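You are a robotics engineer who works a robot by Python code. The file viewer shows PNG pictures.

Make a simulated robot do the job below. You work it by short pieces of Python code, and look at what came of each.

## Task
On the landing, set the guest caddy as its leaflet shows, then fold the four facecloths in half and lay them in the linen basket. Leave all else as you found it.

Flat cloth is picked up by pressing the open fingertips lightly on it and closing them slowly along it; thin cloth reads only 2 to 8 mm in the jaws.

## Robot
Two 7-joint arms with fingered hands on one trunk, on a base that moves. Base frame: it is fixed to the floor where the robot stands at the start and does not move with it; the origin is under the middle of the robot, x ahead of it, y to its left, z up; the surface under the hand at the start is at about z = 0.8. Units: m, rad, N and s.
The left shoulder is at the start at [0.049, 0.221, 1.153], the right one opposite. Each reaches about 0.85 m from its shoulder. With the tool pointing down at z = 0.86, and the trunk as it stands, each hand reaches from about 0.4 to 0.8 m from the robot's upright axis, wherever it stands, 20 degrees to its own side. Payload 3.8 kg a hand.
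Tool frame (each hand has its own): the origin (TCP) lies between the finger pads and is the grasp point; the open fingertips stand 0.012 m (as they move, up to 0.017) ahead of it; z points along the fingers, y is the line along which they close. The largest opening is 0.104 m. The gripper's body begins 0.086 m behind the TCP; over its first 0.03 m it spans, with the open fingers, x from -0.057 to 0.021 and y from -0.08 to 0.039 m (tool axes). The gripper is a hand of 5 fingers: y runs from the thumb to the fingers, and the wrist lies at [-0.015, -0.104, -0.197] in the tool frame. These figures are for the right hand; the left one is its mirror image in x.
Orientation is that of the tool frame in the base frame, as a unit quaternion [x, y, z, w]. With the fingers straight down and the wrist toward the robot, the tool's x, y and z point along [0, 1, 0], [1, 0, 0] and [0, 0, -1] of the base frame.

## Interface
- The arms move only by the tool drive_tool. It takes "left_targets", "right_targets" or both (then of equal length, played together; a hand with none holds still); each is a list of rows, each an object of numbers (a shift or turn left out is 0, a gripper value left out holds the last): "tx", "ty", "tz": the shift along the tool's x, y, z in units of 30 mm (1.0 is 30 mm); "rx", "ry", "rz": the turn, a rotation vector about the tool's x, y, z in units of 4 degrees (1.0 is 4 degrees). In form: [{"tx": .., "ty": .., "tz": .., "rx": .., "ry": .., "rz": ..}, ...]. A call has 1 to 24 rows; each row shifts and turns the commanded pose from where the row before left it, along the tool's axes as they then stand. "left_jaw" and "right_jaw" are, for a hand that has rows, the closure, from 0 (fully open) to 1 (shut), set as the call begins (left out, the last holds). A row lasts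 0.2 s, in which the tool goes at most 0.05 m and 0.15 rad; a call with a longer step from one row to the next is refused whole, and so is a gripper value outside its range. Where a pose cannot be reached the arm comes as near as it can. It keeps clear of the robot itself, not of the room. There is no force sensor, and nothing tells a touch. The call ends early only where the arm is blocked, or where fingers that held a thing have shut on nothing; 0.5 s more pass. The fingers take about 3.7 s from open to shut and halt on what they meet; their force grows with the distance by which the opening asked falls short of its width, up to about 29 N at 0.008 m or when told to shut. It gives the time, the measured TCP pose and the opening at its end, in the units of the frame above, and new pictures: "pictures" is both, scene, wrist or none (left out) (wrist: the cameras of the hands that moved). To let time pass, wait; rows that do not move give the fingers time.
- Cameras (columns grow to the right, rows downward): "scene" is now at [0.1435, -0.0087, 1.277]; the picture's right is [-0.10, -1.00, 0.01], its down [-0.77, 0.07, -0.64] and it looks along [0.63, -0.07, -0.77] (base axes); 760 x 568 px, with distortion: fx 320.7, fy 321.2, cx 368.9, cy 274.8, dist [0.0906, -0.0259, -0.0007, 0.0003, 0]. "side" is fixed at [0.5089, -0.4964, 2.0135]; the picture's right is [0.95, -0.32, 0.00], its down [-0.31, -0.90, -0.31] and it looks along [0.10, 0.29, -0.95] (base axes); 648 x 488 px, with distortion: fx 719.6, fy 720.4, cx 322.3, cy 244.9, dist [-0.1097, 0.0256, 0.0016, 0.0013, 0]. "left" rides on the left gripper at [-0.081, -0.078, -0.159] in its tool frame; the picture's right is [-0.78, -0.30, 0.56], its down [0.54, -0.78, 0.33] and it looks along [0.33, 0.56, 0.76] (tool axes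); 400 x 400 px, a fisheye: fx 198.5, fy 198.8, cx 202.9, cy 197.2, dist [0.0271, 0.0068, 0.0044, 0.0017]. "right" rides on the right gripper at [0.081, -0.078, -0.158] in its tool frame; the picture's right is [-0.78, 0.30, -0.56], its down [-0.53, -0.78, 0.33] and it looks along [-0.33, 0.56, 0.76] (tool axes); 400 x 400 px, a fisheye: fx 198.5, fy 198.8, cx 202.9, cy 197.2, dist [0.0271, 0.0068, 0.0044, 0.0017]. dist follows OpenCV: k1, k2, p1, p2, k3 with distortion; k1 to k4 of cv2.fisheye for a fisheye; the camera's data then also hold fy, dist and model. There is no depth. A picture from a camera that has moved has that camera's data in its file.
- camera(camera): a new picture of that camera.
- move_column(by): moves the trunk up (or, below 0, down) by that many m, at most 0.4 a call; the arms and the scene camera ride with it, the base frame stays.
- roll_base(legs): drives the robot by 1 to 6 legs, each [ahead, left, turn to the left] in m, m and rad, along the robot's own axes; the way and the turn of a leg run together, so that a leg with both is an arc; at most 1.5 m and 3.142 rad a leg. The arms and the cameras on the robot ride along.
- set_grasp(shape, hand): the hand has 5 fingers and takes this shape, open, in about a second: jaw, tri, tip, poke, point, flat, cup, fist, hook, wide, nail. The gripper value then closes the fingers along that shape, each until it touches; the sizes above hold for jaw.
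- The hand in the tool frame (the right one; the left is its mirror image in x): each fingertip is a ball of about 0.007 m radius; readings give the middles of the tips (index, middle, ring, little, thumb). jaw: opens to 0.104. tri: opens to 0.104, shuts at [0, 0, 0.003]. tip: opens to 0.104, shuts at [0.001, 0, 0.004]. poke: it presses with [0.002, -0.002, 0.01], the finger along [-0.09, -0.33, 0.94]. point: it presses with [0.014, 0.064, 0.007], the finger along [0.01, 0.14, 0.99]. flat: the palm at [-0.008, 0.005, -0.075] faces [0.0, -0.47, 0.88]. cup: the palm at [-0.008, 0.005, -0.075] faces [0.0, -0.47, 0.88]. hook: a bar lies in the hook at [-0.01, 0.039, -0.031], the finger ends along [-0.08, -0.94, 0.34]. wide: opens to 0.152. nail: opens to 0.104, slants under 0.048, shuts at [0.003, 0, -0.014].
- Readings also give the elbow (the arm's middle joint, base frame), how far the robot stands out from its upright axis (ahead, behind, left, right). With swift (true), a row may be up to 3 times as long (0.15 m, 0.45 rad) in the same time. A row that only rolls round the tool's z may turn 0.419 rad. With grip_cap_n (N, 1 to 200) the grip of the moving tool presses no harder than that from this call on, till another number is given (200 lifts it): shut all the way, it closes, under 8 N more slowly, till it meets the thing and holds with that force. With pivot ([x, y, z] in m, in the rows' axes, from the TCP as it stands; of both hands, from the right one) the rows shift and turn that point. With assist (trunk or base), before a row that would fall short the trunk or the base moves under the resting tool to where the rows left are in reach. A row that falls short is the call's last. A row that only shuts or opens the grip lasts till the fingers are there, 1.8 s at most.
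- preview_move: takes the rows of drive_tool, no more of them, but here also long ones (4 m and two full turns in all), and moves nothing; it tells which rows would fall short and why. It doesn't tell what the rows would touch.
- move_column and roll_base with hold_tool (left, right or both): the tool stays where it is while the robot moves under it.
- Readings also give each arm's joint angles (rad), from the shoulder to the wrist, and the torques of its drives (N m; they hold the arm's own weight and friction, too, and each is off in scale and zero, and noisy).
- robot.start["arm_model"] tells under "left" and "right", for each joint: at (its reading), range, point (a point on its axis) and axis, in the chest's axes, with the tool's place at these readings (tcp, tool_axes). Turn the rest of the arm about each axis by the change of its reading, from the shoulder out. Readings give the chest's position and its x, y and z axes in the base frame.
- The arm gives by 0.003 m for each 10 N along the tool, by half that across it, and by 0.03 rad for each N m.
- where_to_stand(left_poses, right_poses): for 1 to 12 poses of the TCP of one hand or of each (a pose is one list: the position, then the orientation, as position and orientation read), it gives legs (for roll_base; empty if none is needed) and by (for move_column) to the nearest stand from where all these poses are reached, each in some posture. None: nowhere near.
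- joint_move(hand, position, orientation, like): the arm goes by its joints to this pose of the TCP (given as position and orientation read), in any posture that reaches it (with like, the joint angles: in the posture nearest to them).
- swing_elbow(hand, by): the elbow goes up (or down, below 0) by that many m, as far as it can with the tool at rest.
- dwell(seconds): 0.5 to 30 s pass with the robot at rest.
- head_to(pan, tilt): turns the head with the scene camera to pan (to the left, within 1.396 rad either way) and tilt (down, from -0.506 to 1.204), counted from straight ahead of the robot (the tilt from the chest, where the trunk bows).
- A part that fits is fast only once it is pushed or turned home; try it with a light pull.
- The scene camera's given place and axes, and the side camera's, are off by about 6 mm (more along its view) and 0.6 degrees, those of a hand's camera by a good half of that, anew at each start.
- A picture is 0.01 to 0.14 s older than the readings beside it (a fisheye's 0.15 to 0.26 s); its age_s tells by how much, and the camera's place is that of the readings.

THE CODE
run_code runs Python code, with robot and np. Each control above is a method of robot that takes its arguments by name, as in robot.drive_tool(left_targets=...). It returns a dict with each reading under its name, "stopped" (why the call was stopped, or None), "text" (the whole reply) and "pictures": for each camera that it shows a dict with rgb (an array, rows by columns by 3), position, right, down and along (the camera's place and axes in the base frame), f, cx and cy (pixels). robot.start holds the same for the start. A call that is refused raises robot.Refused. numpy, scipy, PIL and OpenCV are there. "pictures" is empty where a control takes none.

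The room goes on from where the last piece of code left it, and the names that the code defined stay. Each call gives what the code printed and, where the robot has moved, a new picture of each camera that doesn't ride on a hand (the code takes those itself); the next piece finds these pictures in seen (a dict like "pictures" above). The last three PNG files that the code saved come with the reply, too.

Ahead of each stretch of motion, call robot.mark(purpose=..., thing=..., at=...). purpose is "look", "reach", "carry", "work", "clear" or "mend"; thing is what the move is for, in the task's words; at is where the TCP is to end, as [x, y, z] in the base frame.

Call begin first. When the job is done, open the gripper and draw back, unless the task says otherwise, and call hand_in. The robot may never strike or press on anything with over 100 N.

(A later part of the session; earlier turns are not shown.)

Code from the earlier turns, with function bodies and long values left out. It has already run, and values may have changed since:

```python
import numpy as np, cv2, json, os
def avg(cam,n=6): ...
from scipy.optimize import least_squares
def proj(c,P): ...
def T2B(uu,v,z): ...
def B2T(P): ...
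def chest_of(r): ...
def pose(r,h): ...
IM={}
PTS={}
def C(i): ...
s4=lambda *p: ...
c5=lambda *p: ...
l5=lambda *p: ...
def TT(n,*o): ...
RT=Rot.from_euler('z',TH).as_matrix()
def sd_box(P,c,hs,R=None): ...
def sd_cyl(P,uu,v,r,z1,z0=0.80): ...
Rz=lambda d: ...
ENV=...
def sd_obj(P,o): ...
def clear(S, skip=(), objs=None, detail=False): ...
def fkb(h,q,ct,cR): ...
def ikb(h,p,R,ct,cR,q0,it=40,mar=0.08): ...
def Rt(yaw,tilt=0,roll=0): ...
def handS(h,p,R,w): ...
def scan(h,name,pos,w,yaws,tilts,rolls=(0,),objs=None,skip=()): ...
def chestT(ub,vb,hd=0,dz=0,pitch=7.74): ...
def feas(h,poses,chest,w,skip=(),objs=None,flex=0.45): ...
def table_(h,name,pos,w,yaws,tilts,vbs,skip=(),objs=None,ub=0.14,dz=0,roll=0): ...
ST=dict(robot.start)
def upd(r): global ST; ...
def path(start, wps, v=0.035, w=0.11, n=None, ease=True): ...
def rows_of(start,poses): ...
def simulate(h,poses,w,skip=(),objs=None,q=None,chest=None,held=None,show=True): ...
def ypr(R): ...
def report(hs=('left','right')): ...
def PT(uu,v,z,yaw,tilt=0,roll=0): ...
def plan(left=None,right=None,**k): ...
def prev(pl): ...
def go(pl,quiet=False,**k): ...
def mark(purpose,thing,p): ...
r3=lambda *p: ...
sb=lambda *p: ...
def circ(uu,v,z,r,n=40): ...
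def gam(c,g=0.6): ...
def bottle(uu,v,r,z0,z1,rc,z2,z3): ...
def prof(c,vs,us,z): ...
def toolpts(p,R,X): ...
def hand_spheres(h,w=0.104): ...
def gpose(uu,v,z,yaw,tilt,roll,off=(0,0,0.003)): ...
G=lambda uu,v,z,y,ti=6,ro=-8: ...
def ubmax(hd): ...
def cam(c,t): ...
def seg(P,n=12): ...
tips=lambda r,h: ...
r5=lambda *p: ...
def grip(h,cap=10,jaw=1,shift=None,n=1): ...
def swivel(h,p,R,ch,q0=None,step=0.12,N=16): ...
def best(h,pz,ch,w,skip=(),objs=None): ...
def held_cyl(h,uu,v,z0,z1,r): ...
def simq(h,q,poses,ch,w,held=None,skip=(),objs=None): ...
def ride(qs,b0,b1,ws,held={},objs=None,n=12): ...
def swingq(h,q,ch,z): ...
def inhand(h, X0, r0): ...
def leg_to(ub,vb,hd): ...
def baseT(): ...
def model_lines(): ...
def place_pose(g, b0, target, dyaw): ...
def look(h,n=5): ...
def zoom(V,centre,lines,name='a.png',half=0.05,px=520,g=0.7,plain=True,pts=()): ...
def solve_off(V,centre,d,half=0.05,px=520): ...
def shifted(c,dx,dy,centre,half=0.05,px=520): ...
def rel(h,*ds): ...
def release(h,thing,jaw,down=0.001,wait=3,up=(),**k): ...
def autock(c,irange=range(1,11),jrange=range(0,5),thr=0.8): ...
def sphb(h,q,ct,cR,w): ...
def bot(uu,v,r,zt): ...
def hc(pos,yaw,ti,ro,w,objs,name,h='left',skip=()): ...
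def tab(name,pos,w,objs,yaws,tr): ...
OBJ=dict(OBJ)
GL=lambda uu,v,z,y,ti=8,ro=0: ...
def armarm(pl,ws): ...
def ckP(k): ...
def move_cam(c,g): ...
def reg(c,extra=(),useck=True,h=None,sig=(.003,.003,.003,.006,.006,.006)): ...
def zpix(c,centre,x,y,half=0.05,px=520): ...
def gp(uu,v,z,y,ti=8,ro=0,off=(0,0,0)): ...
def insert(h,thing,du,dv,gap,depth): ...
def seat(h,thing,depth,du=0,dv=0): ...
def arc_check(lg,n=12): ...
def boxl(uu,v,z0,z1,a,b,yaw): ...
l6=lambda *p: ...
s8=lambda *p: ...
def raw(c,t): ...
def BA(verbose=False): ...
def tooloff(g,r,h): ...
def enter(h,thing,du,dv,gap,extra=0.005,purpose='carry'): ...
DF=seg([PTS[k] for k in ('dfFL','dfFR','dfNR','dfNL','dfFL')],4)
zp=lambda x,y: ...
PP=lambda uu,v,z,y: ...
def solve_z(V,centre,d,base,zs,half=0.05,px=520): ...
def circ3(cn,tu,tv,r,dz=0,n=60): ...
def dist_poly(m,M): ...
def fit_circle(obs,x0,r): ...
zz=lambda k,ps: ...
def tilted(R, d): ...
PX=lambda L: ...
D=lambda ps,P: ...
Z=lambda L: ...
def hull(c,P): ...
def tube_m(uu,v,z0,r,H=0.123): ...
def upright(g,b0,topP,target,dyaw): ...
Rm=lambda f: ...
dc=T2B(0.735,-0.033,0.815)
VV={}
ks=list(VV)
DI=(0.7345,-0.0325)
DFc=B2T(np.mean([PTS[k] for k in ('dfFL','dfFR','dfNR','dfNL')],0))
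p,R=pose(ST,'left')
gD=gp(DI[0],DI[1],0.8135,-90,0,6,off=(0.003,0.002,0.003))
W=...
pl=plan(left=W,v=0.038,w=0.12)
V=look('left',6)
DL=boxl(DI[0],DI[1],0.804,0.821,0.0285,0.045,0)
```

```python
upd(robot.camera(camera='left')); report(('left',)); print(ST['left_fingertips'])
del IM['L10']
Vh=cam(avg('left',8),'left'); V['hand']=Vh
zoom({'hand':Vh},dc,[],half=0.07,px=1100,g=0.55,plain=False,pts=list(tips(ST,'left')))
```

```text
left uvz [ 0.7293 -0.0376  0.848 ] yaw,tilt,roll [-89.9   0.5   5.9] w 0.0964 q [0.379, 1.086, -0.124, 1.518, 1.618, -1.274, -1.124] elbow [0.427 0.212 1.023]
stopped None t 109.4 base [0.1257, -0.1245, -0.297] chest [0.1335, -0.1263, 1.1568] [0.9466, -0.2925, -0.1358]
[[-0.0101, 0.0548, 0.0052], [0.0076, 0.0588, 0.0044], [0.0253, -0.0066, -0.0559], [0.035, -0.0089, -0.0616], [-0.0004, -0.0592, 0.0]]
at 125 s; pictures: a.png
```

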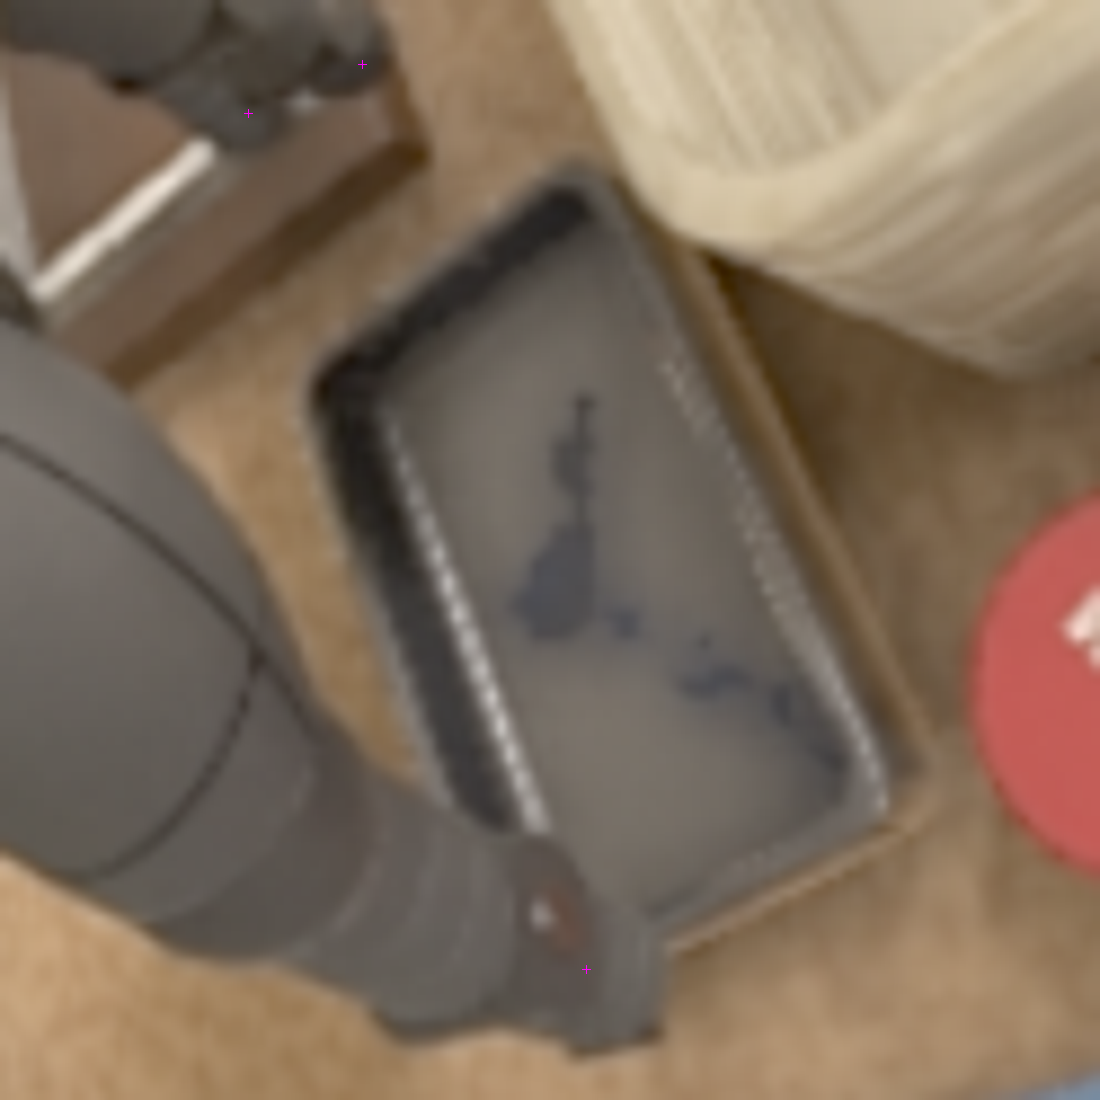

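```python
r=robot.camera(camera='left'); print(r.keys(), r['text'][:300])
r=robot.preview_move(left_targets=[{}]); print(r.keys()); print(r['text'][:900])
def rrect(uu,v,z,a,b,yaw,rc=0.005,n=6):
    P=[]
    for sx,sy,a0 in ((1,1,0),(-1,1,90),(-1,-1,180),(1,-1,270)):
        for t in np.radians(np.linspace(a0,a0+90,n)): P.append((sx*(a-rc)+rc*np.cos(t),sy*(b-rc)+rc*np.sin(t)))
    P.append(P[0]); P=np.array(P)@Rz(yaw)[:2,:2].T
    return seg([T2B(uu+x,v+y,z) for x,y in P],3)
Z=lambda L:[zpix(Vh,dc,x,y,0.07,1100) for x,y in L]
pt_=Z([(303,420),(330,520),(375,650),(420,770),(325,355),(420,272),(540,172),(620,205),(700,365),(790,560),(880,745),(870,838),(770,888),(680,932)])
pb_=Z([(715,275),(800,445),(880,610),(930,730),(900,830)])
for zt in (0.817,0.819,0.821):
    def f(x): return np.array([dist_poly(np.array(p),proj(Vh,rrect(x[0],x[1],zt,x[2],x[3],x[4]))) for p in pt_]+[dist_poly(np.array(p),proj(Vh,rrect(x[0],x[1],zt-x[5],x[2],x[3],x[4]))) for p in pb_])
    s=least_squares(f,[0.733,-0.032,0.0285,0.045,0,0.016],x_scale=[1e-3]*4+[1,1e-3]); print(zt,s.x,np.sqrt((s.fun**2).mean()))
```

```text
dict_keys(['stopped', 'text', 'taken', 'pictures']) taken
dict_keys(['stopped', 'text', 'every row is in reach', 'left fingertips at the last pose, as now bent (base frame)', 'pictures'])
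every row is in reach
left fingertips at the last pose, as now bent (base frame): [[0.725, 0.065, 0.843], [0.742, 0.067, 0.845], [0.737, 0.134, 0.905], [0.747, 0.138, 0.913], [0.707, 0.18, 0.847]]
code77:7: RuntimeWarning: invalid value encountered in divide
  A_=M[:-1]; D=M[1:]-A_; t=np.clip(((m-A_)*D).sum(1)/(D*D).sum(1),0,1); d=A_+D*t[:,None]-m; i=np.argmin((d*d).sum(1)); return np.sign(np.cross(D[i],d[i]))*np.linalg.norm(d[i])
Traceback (most recent call last):
  File "code103", line 14, in <module>
    s=least_squares(f,[0.733,-0.032,0.0285,0.045,0,0.016],x_scale=[1e-3]*4+[1,1e-3]); print(zt,s.x,np.sqrt((s.fun**2).mean()))
ValueError: Residuals are not finite in the initial point.
at 128 s; pictures: scene, side
```

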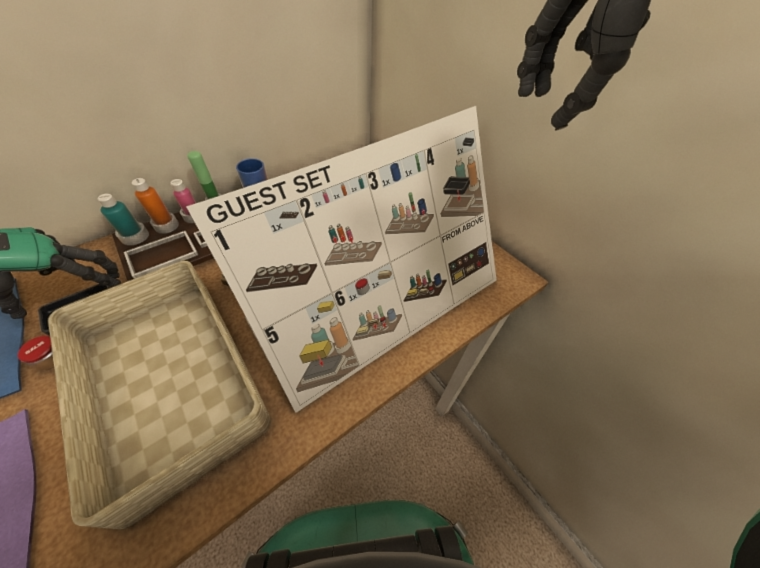

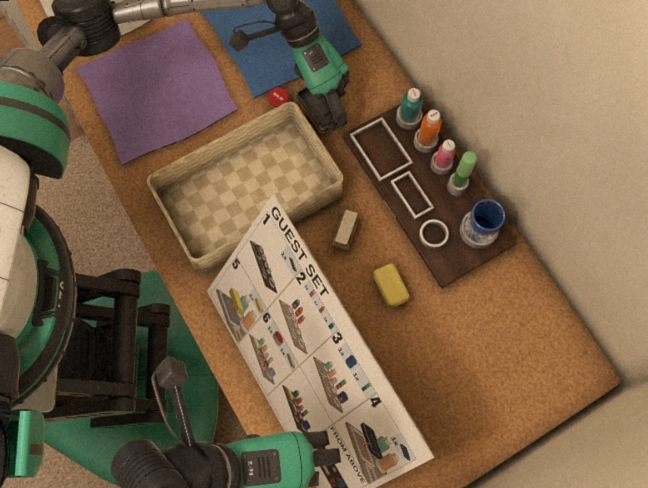

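```python
def rrect(uu,v,z,a,b,yaw,rc=0.005,n=6):
    P=[]
    for sx,sy,a0 in ((1,1,0),(-1,1,90),(-1,-1,180),(1,-1,270)):
        for t in np.radians(np.linspace(a0,a0+90,n)): P.append((sx*(a-rc)+rc*np.cos(t),sy*(b-rc)+rc*np.sin(t)))
    P.append(P[0]); P=np.array(P); Q=[P[0]]
    for i in range(len(P)-1):
        k=max(1,int(np.linalg.norm(P[i+1]-P[i])/0.012)); Q+=[P[i]+(P[i+1]-P[i])*(j+1)/k for j in range(k)]
    Q=np.array(Q)@Rz(yaw)[:2,:2].T
    return np.c_[uu+Q[:,0],v+Q[:,1],np.full(len(Q),z)]@RT.T
for zt in (0.817,0.819,0.821):
    def f(x): 
        A=proj(Vh,rrect(x[0],x[1],zt,x[2],x[3],x[4])); B=proj(Vh,rrect(x[0],x[1],zt-x[5],x[2],x[3],x[4]))
        return np.array([dist_poly(np.array(p),A) for p in pt_]+[dist_poly(np.array(p),B) for p in pb_])
    s=least_squares(f,[0.733,-0.032,0.0285,0.045,0,0.016],x_scale=[1e-3]*4+[1,1e-3]); print(zt,s.x,np.sqrt((s.fun**2).mean()))
```

```text
0.817 [ 0.7341 -0.0305  0.0296  0.0478  1.753   0.0177] 0.4538903389261256
0.819 [ 0.7329 -0.0297  0.0293  0.0473  1.7531  0.0175] 0.45388286188199495
0.821 [ 0.7318 -0.0289  0.029   0.0468  1.7595  0.0173] 0.4534683531723295
at 128 s; pictures: none, as the robot has not moved
```

```python
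DIt=(0.7332,-0.0306)
R=Rt(-89,1.8,6); gD=(T2B(DIt[0],DIt[1],0.8125)-R@np.array((-0.0005,-0.0005,0.003)),R)
pl={'left':path(pose(ST,'left'),[(gD[0]+RT@np.array((-0.0005,-0.0008,0.022)),R),(gD[0]+np.array((0,0,0.012)),R),gD],n=6)}
mark('reach','soap dish',gD[0]); go(pl); print((B2T(pose(ST,'left')[0]-gD[0])*1000).round(1),B2T(tips(ST,'left')).round(4),ST['left_joint torques'])
V=look('left',3)
zoom(V,dc,[rrect(DIt[0],DIt[1],0.819,0.029,0.047,1.7)],half=0.085,px=620,pts=list(tips(ST,'left')),g=0.6)
```

```text
left uvz [ 0.7338 -0.0312  0.8155] yaw,tilt,roll [-88.7   1.4   6.1] w 0.0964 q [0.342, 1.045, -0.122, 1.457, 1.613, -1.225, -1.192] elbow [0.423 0.208 1.011]
stopped None t 130.2 base [0.1257, -0.1245, -0.297] chest [0.1336, -0.1263, 1.1568] [0.9465, -0.2925, -0.1359]
[ 0.4 -0.2 -0. ] [[ 0.7264 -0.0885  0.8132]
 [ 0.7429 -0.0899  0.8134]
 [ 0.7528 -0.0228  0.8736]
 [ 0.7618 -0.0201  0.8802]
 [ 0.7322  0.0279  0.814 ]] [8.72, 11.43, 6.35, 3.21, 0.69, 0.44, 0.08]
at 135 s; pictures: scene, side, a.png
```

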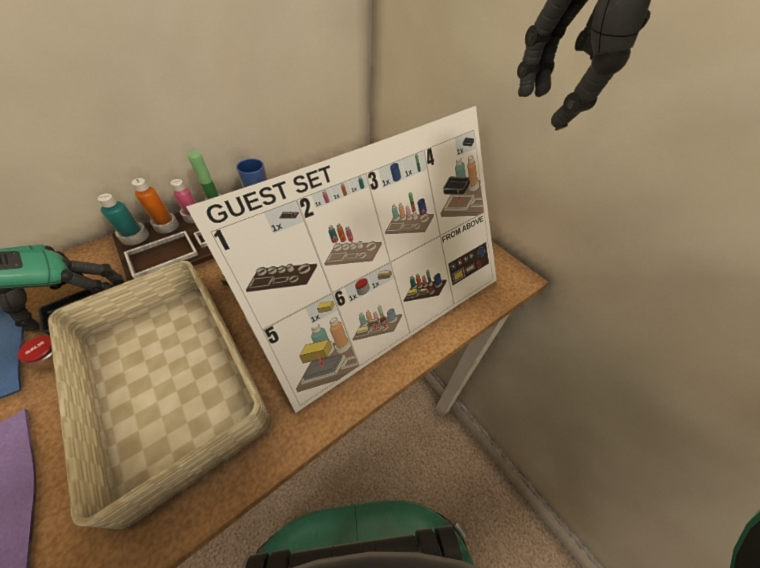

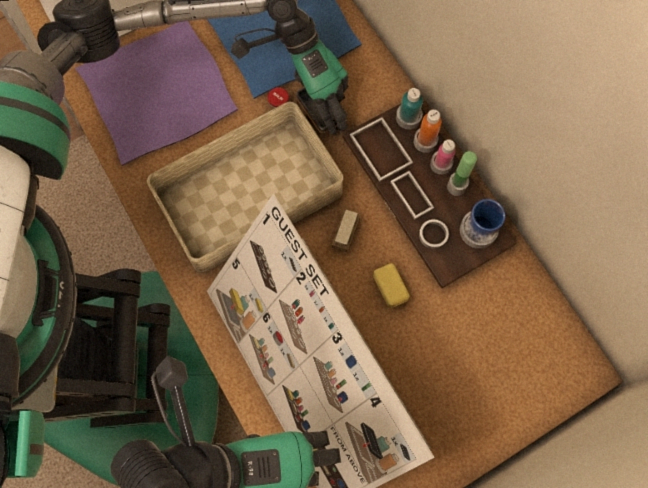

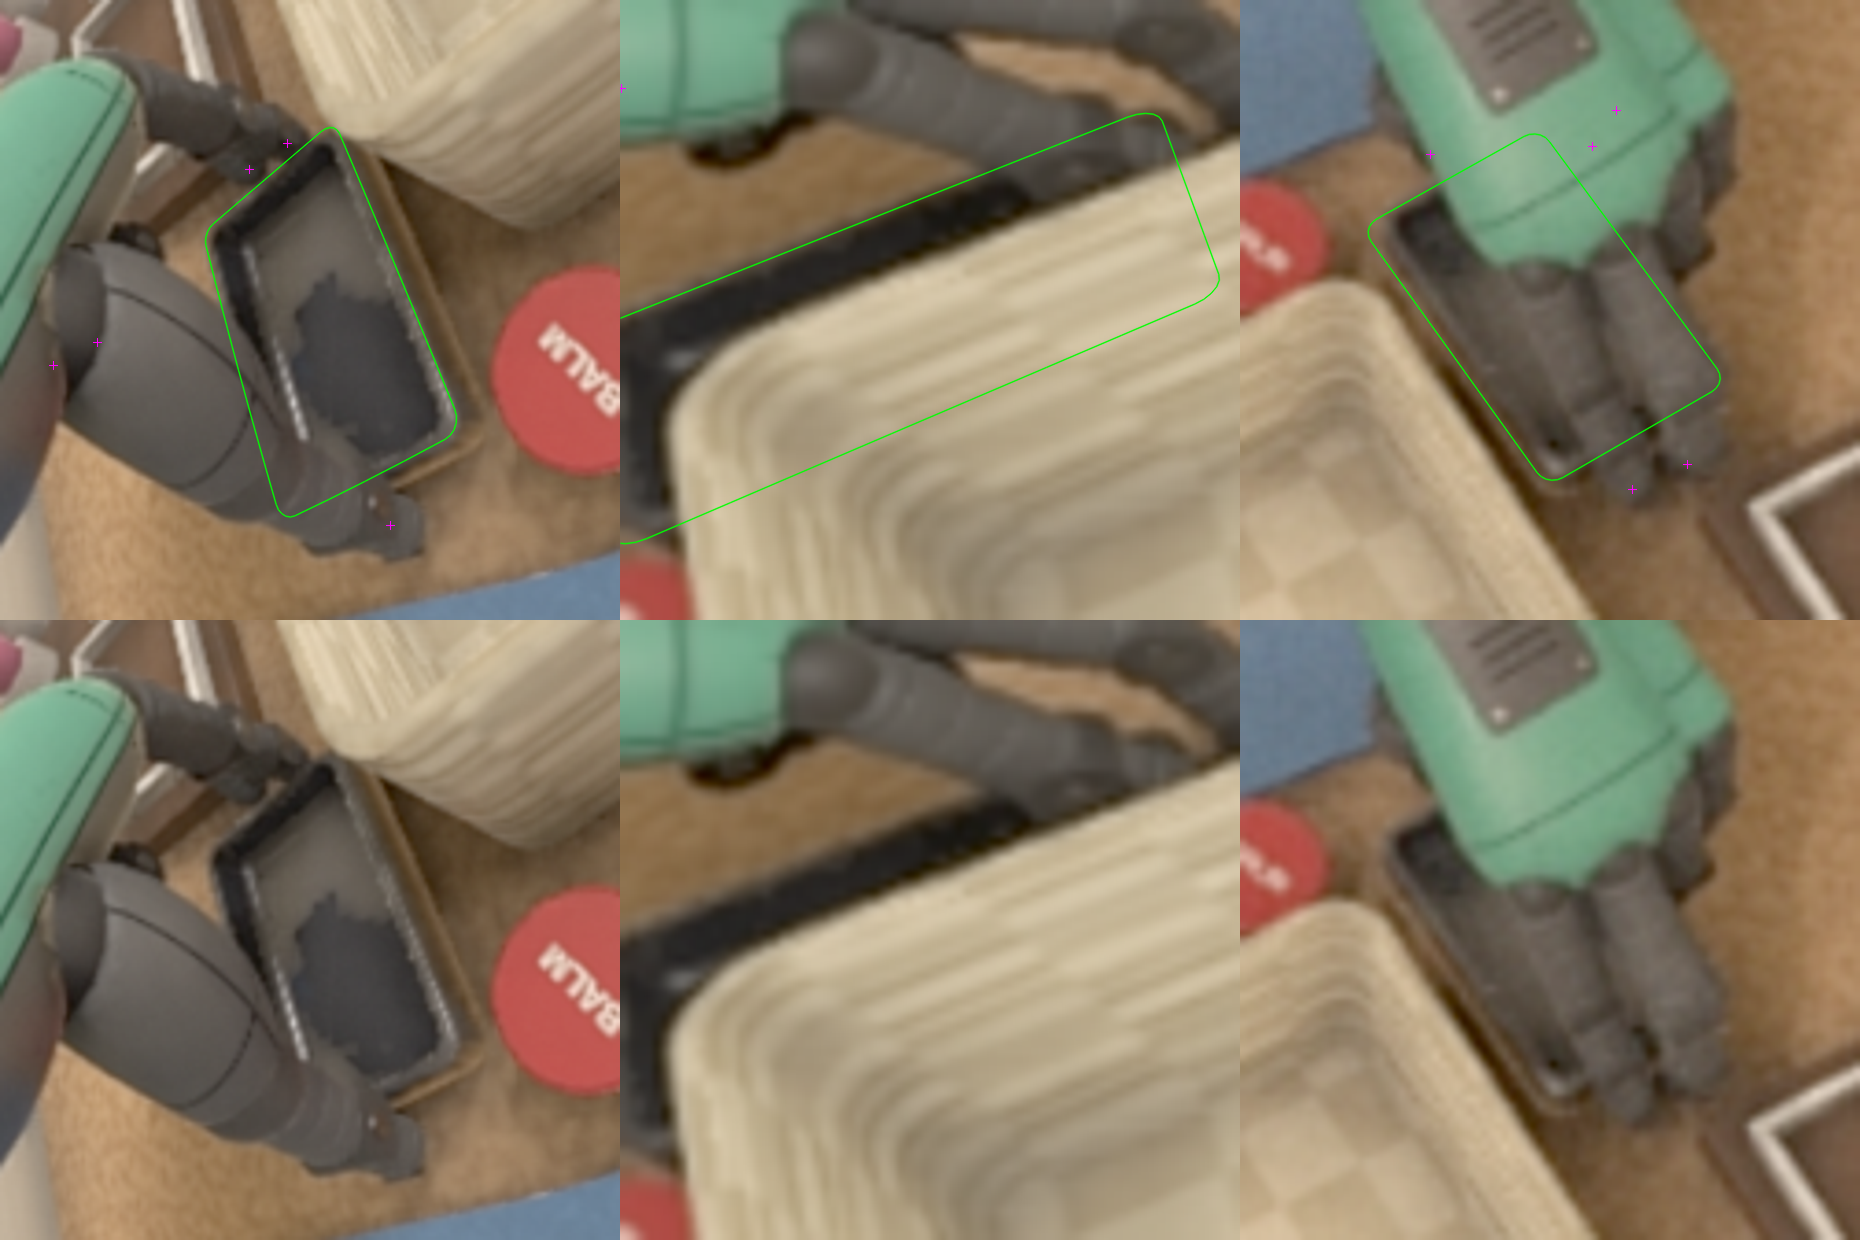

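```python
grip('left',cap=10)
gDi=pose(ST,'left'); print(B2T(tips(ST,'left')).round(4))
Vh=cam(avg('left',3),'left')
zoom({'hand':Vh},dc,[rrect(DIt[0],DIt[1],0.819,0.029,0.047,1.7)],half=0.075,px=900,pts=list(tips(ST,'left')),g=0.6,plain=False)
```

```text
left uvz [ 0.7338 -0.0301  0.8164] yaw,tilt,roll [-88.7   1.4   6.1] w 0.0941 q [0.342, 1.047, -0.122, 1.459, 1.613, -1.227, -1.19] elbow [0.423 0.209 1.012]
stopped None t 138.9 base [0.1257, -0.1245, -0.297] chest [0.1334, -0.1261, 1.1568] [0.9466, -0.2925, -0.1357]
[[-0.0087, 0.054, 0.0038], [0.0078, 0.052, 0.0041], [0.0243, -0.0073, -0.0607], [0.0354, -0.0082, -0.066], [0.0004, -0.0558, 0.0024]]
[[ 0.7266 -0.0844  0.813 ]
 [ 0.743  -0.082   0.8144]
 [ 0.7514 -0.0209  0.8791]
 [ 0.7618 -0.0196  0.8855]
 [ 0.7334  0.0256  0.8127]]
at 139 s; pictures: scene, side, a.png
```

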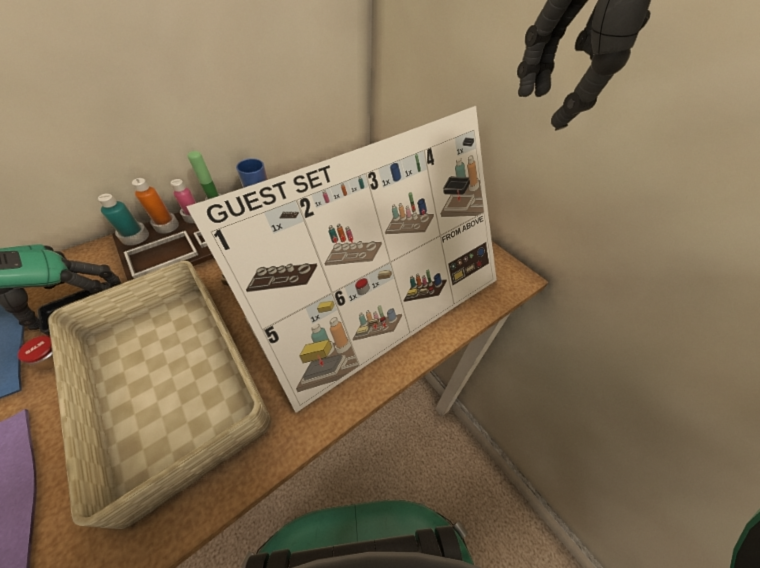

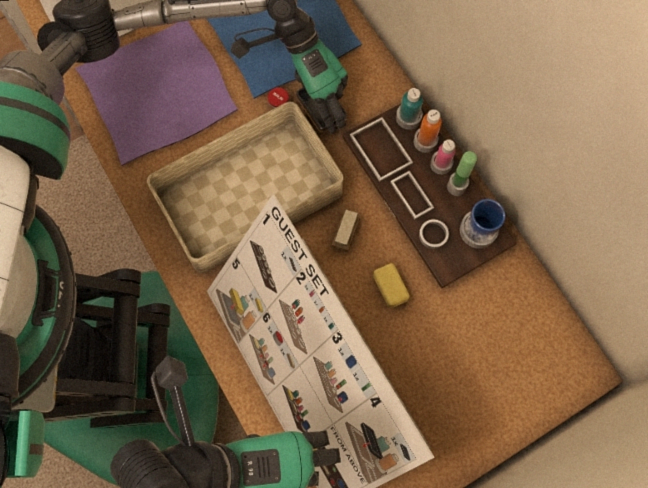

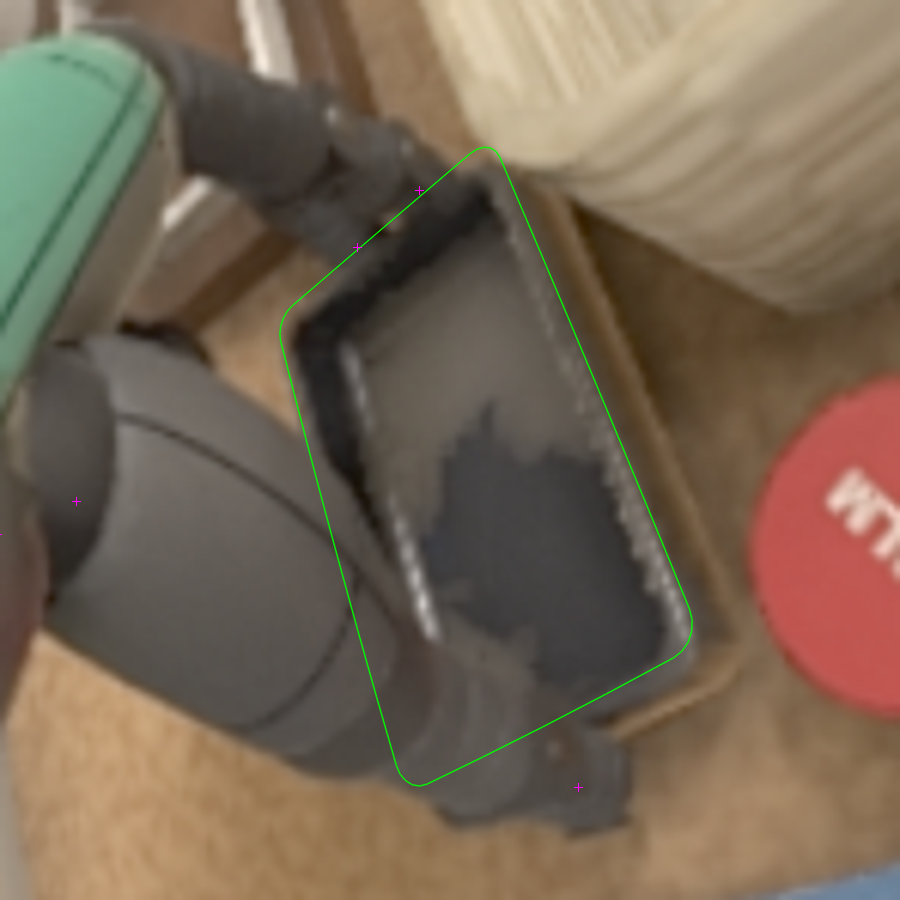

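```python
bD=T2B(0.7332,-0.028,0.8015)
gH=place_pose(gDi,bD,(DFc[0]-0.001,DFc[1]+0.0005,0.8305),-2)
p,R=pose(ST,'left')
W=[(p+RT@np.array((0.001,0,0.018)),R),(p+RT@np.array((0.015,-0.025,0.042)),R),(gH[0]+RT@np.array((-0.006,0.025,0.012)),gH[1]),gH]
pl=plan(left=W,v=0.022); simulate('left',pl['left'][2:],0.094,skip=('dish',))
mark('carry','soap dish',gH[0]); go(pl); print(ST['left_fingertips'])
V=look('left',4); fc=T2B(DFc[0],DFc[1],0.83)
DSH=[rrect(0.7332,-0.028,z,0.029,0.0465,1.7) for z in (0.8015,0.819)]
zoom(V,fc,[DF] if np.ndim(DF)==2 else DF,half=0.08,px=620,g=0.6)
```

```text
left n 8 worst [((0.0161, 'caddy', 19), 7, 3.576207207837739e-16), ((0.0195, 'caddy', 19), 6, 2.524523913499726e-16), ((0.0283, 'caddy', 0), 5, 2.445569626649218e-16)] maxerr 0.0000 
   q [ 0.88  0.73 -0.44  1.19  1.37 -1.31 -1.08] elbow [0.489 0.096 1.004] reach 0.547
left uvz [ 0.7804 -0.1689  0.8446] yaw,tilt,roll [-90.8   1.2   5.8] w 0.0944 q [0.878, 0.728, -0.429, 1.189, 1.358, -1.319, -1.08] elbow [0.488 0.095 1.003]
stopped None t 141.4 base [0.1257, -0.1245, -0.297] chest [0.1338, -0.1263, 1.1568] [0.9465, -0.2925, -0.1361]
[[-0.0089, 0.0549, 0.0041], [0.0082, 0.0531, 0.0034], [0.0246, -0.0055, -0.0655], [0.0371, -0.0062, -0.07], [0.0007, -0.0537, 0.0025]]
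at 141 s; pictures: scene, side, a.png
```

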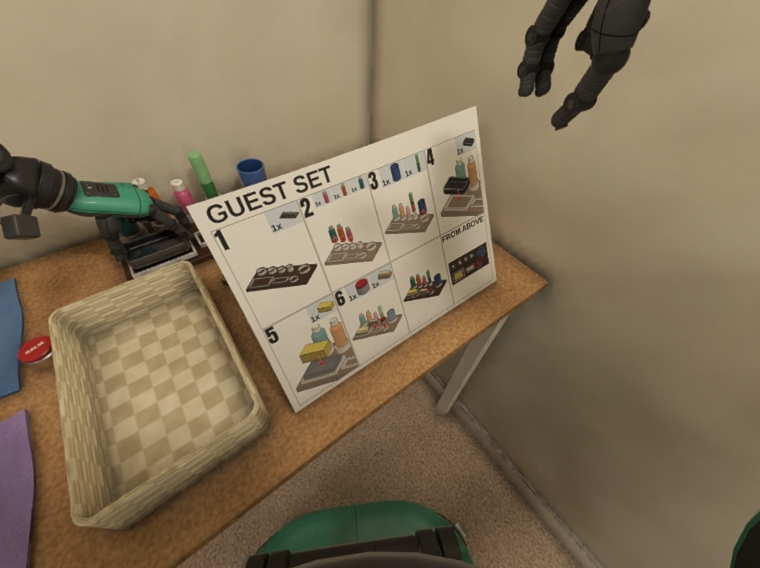

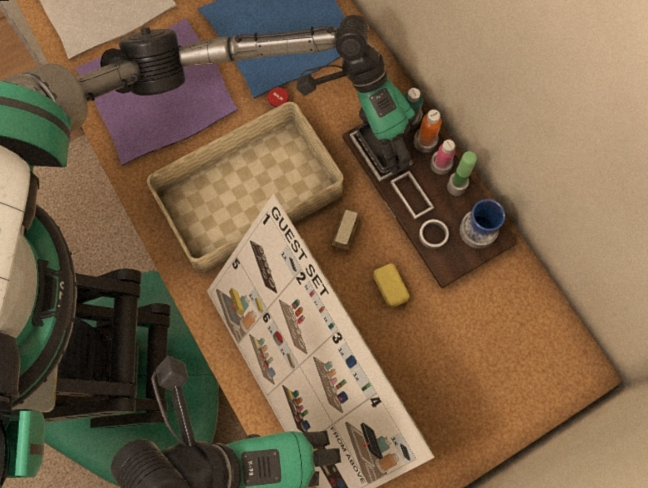

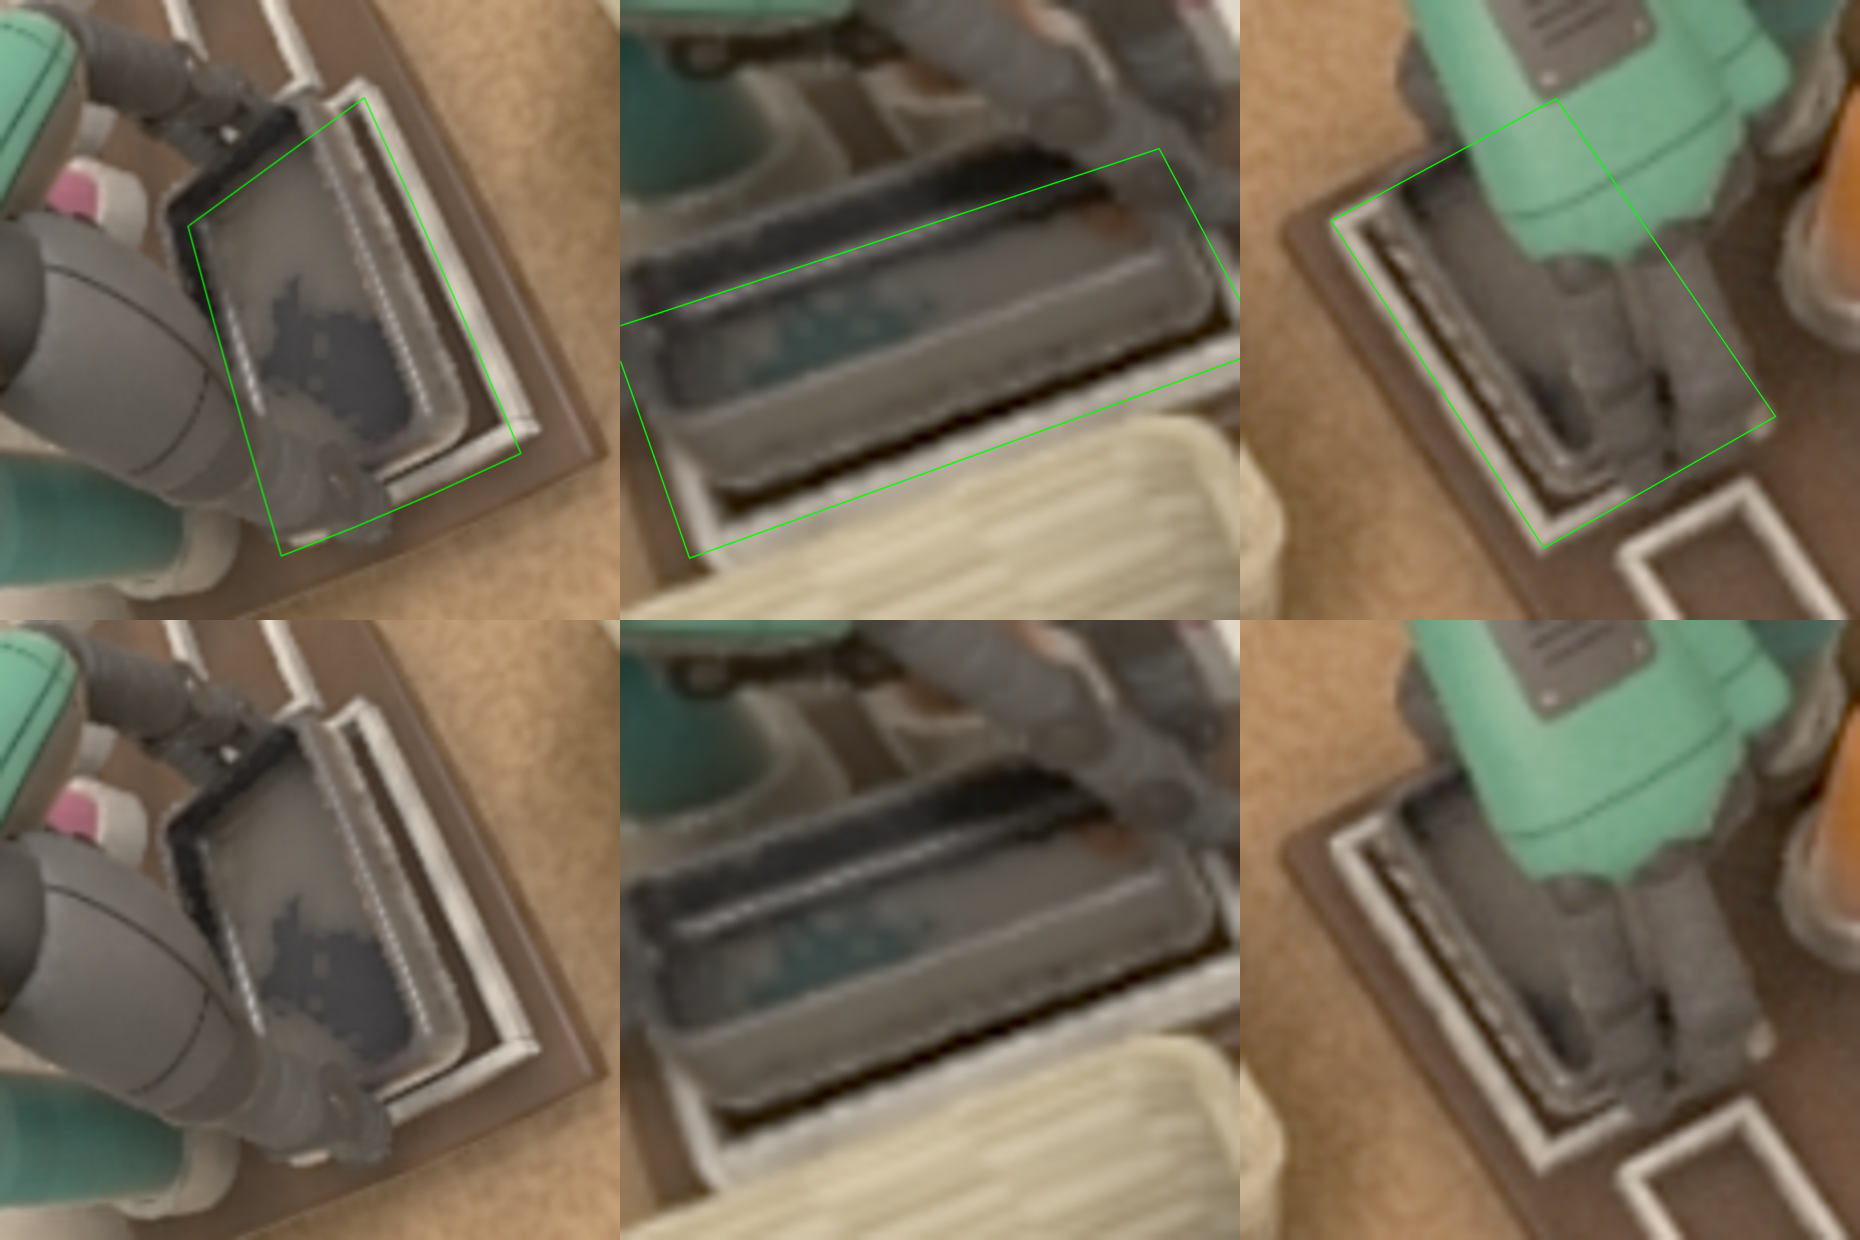

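```python
Z=lambda k,L:[np.array(zpix(V[k],fc,x,y,0.08,620)) for x,y in L]
OB={'hand':dict(fi=[(375,145),(440,275),(498,405),(490,430),(400,478),(340,103)],db=[(350,140),(410,275),(462,395),(440,455),(395,476)],dt=[(180,185),(230,145),(285,100),(166,220),(190,300),(322,125),(378,270),(434,410),(420,445),(380,467)]),
    'scene':dict(fi=[(735,530),(980,440),(1215,340),(692,470),(715,520),(1222,290),(1235,320)],db=[(750,488),(980,405),(1180,328)],dt=[(700,420),(930,340),(1160,258)],h=[(660,400),(700,470),(1200,245),(1215,290)]),
    'side':dict(fi=[(1365,232),(1450,365),(1543,503),(1565,505),(1615,480),(1375,218)],db=[(1380,240),(1460,360),(1545,478),(1575,488),(1605,475)])}
OB={k:{a:Z(k,b) for a,b in d.items()} for k,d in OB.items()}
def f(x,zb=None):
    du,dv,dz,dy,fa,fb,fy=x[:7]; sh=x[7:13].reshape(3,2); a,b=x[13:15]; o=[]
    Fi=rrect(DFc[0],DFc[1],0.8255,fa,fb,fy,0.0005); B=rrect(DFc[0]+du,DFc[1]+dv,0.8255+dz,a,b,fy+dy); T=B+np.array((0,0,0.0175))
    for i,(k,d) in enumerate(OB.items()):
        c=V[k]; M={'fi':proj(c,Fi),'db':proj(c,B),'dt':proj(c,T),'h':hull(c,np.vstack([B,T]))}
        for a_,ps in d.items(): o+=[dist_poly(p-sh[i],M[a_]) for p in ps]
    return np.r_[o,sh.ravel()/6,(a-0.029)/0.001,(b-0.0465)/0.001]
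s=least_squares(f,[0,0,0.007,0,0.032,0.049,-0.8]+[0]*6+[0.029,0.0465],x_scale=[1e-3]*3+[1,1e-3,1e-3,1]+[1]*6+[1e-3]*2); print(s.x.round(4),np.sqrt((s.fun**2).mean()))
print(np.sqrt(np.diag(np.linalg.inv(s.jac.T@s.jac))[:7]*(s.fun**2).mean()).round(4))
```

```text
[-0.0018  0.0001  0.002  -1.3976  0.0344  0.0485  0.0837 -0.5749 -0.5981  0.8225 -1.2342  1.4748 -1.6829  0.0278  0.0473] 0.6255110219972683
[0.0009 0.0004 0.0007 0.6487 0.0009 0.0003 0.5111]
at 141 s; pictures: none, as the robot has not moved
```

```python
L=[np.array(inhand('left',x,gDi)) for x in DSH]
zoom(V,fc,L+[rrect(DFc[0],DFc[1],0.8255,0.032,0.049,-0.8,0.0005)],half=0.07,px=640,g=0.6)
```

```text
at 141 s; pictures: a.png
```

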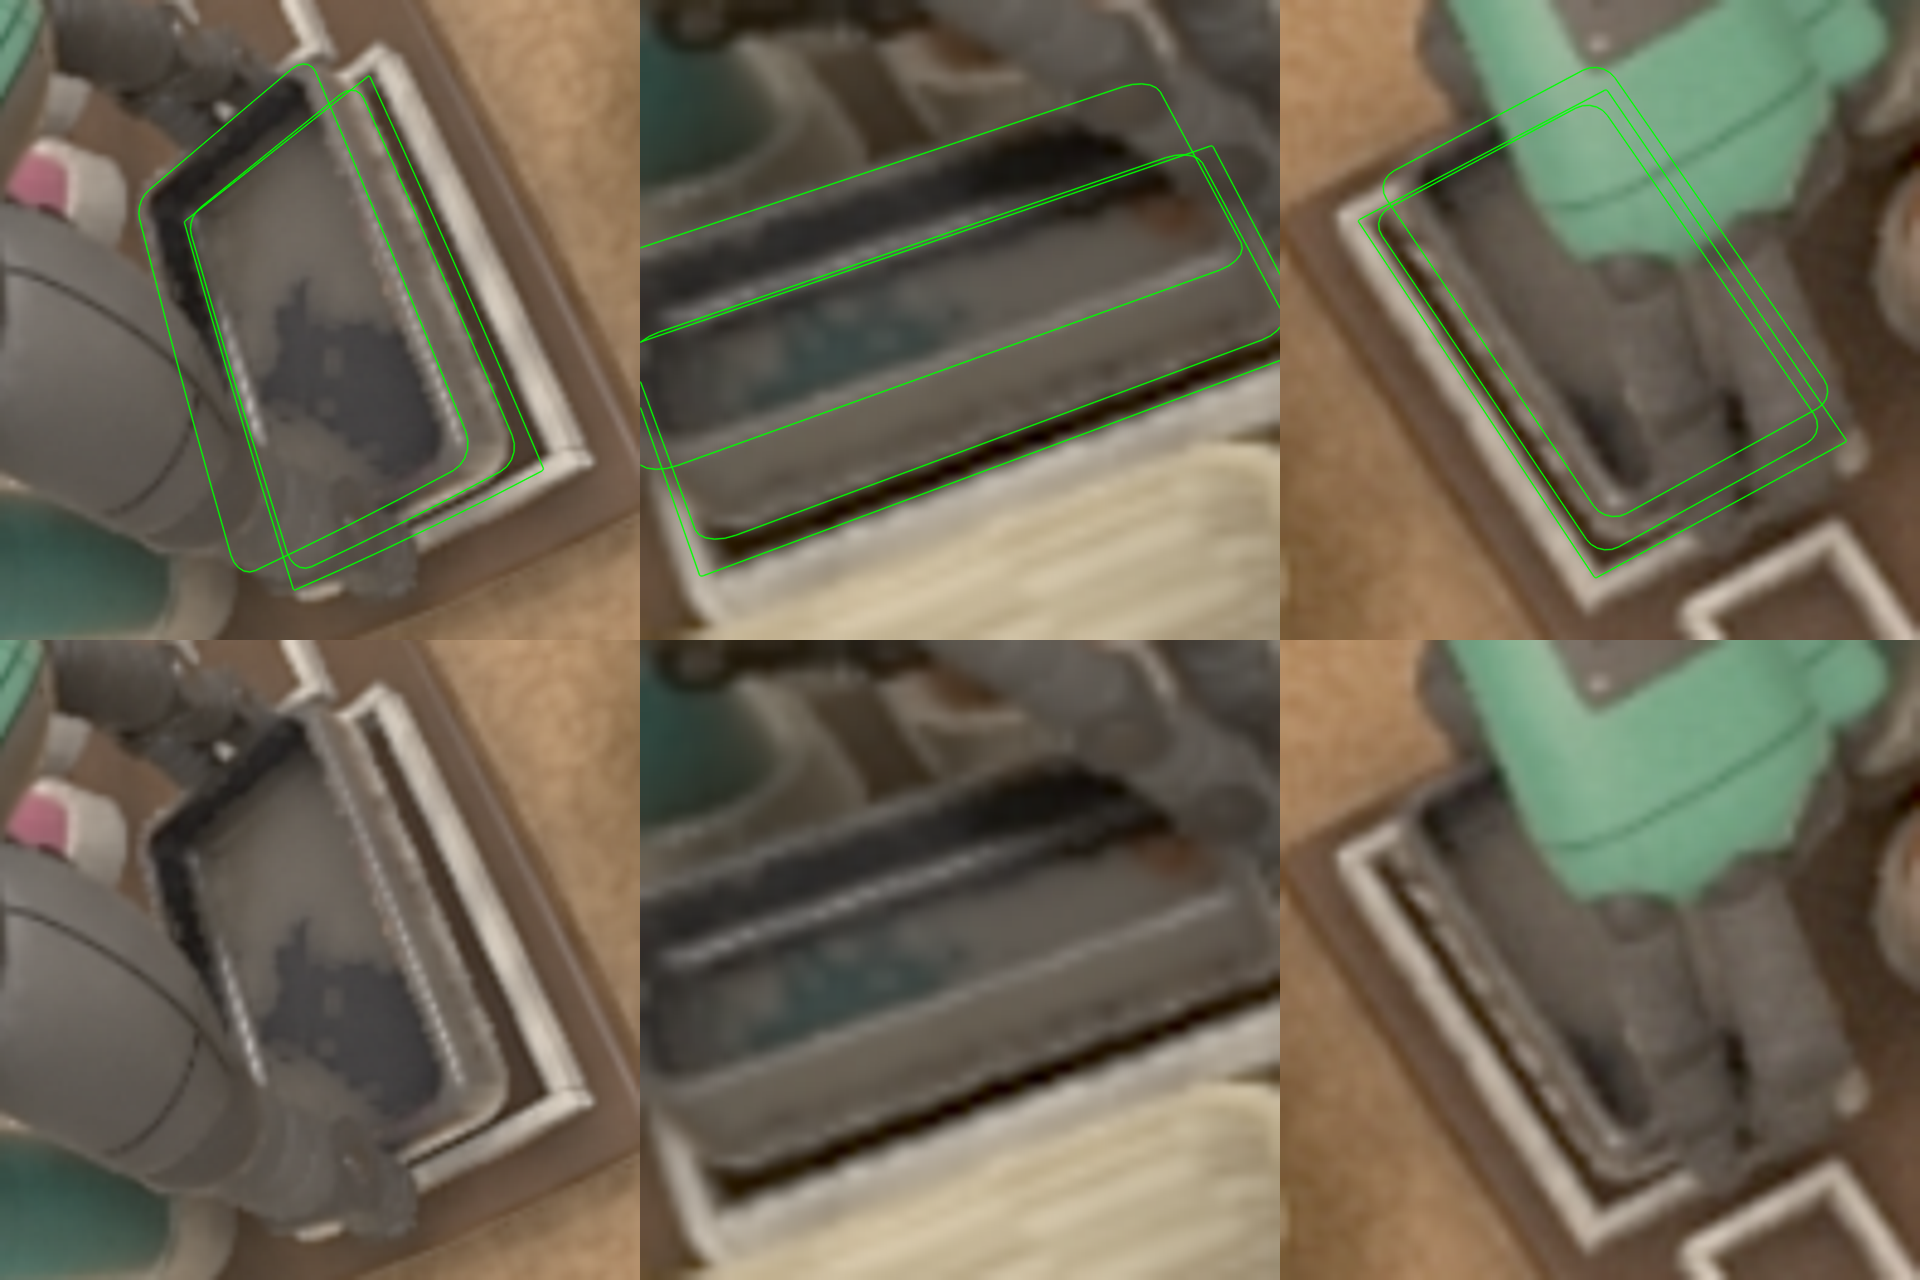

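```python
print(ST['left_joint torques'])
pl={'left':rel('left',(-0.0013,-0.0003,-0.001),(-0.0015,-0.0003,-0.004),(-0.0015,-0.0003,-0.0075),(-0.0015,-0.0003,-0.010),(-0.0015,-0.0003,-0.011))}
mark('carry','soap dish',pl['left'][-1][0]); go(pl); print((B2T(pose(ST,'left')[0]-pl['left'][-1][0])*1000).round(1),ST['left_joint torques'])
V=look('left',3); zoom(V,fc,[],half=0.08,px=620,g=0.6,plain=False)
```

```text
[13.91, 6.3, 5.89, 4.88, 0.79, 0.56, 0.08]
left uvz [ 0.7788 -0.1694  0.8339] yaw,tilt,roll [-90.8   1.7   6.1] w 0.0931 q [0.855, 0.724, -0.426, 1.185, 1.36, -1.297, -1.096] elbow [0.486 0.095 0.999]
stopped None t 142.9 base [0.1257, -0.1245, -0.297] chest [0.1336, -0.1263, 1.1568] [0.9466, -0.2925, -0.1359]
[-0.1 -0.2  0.3] [13.07, 6.59, 5.19, 3.88, 0.48, 0.71, -0.01]
at 143 s; pictures: scene, side, a.png
```

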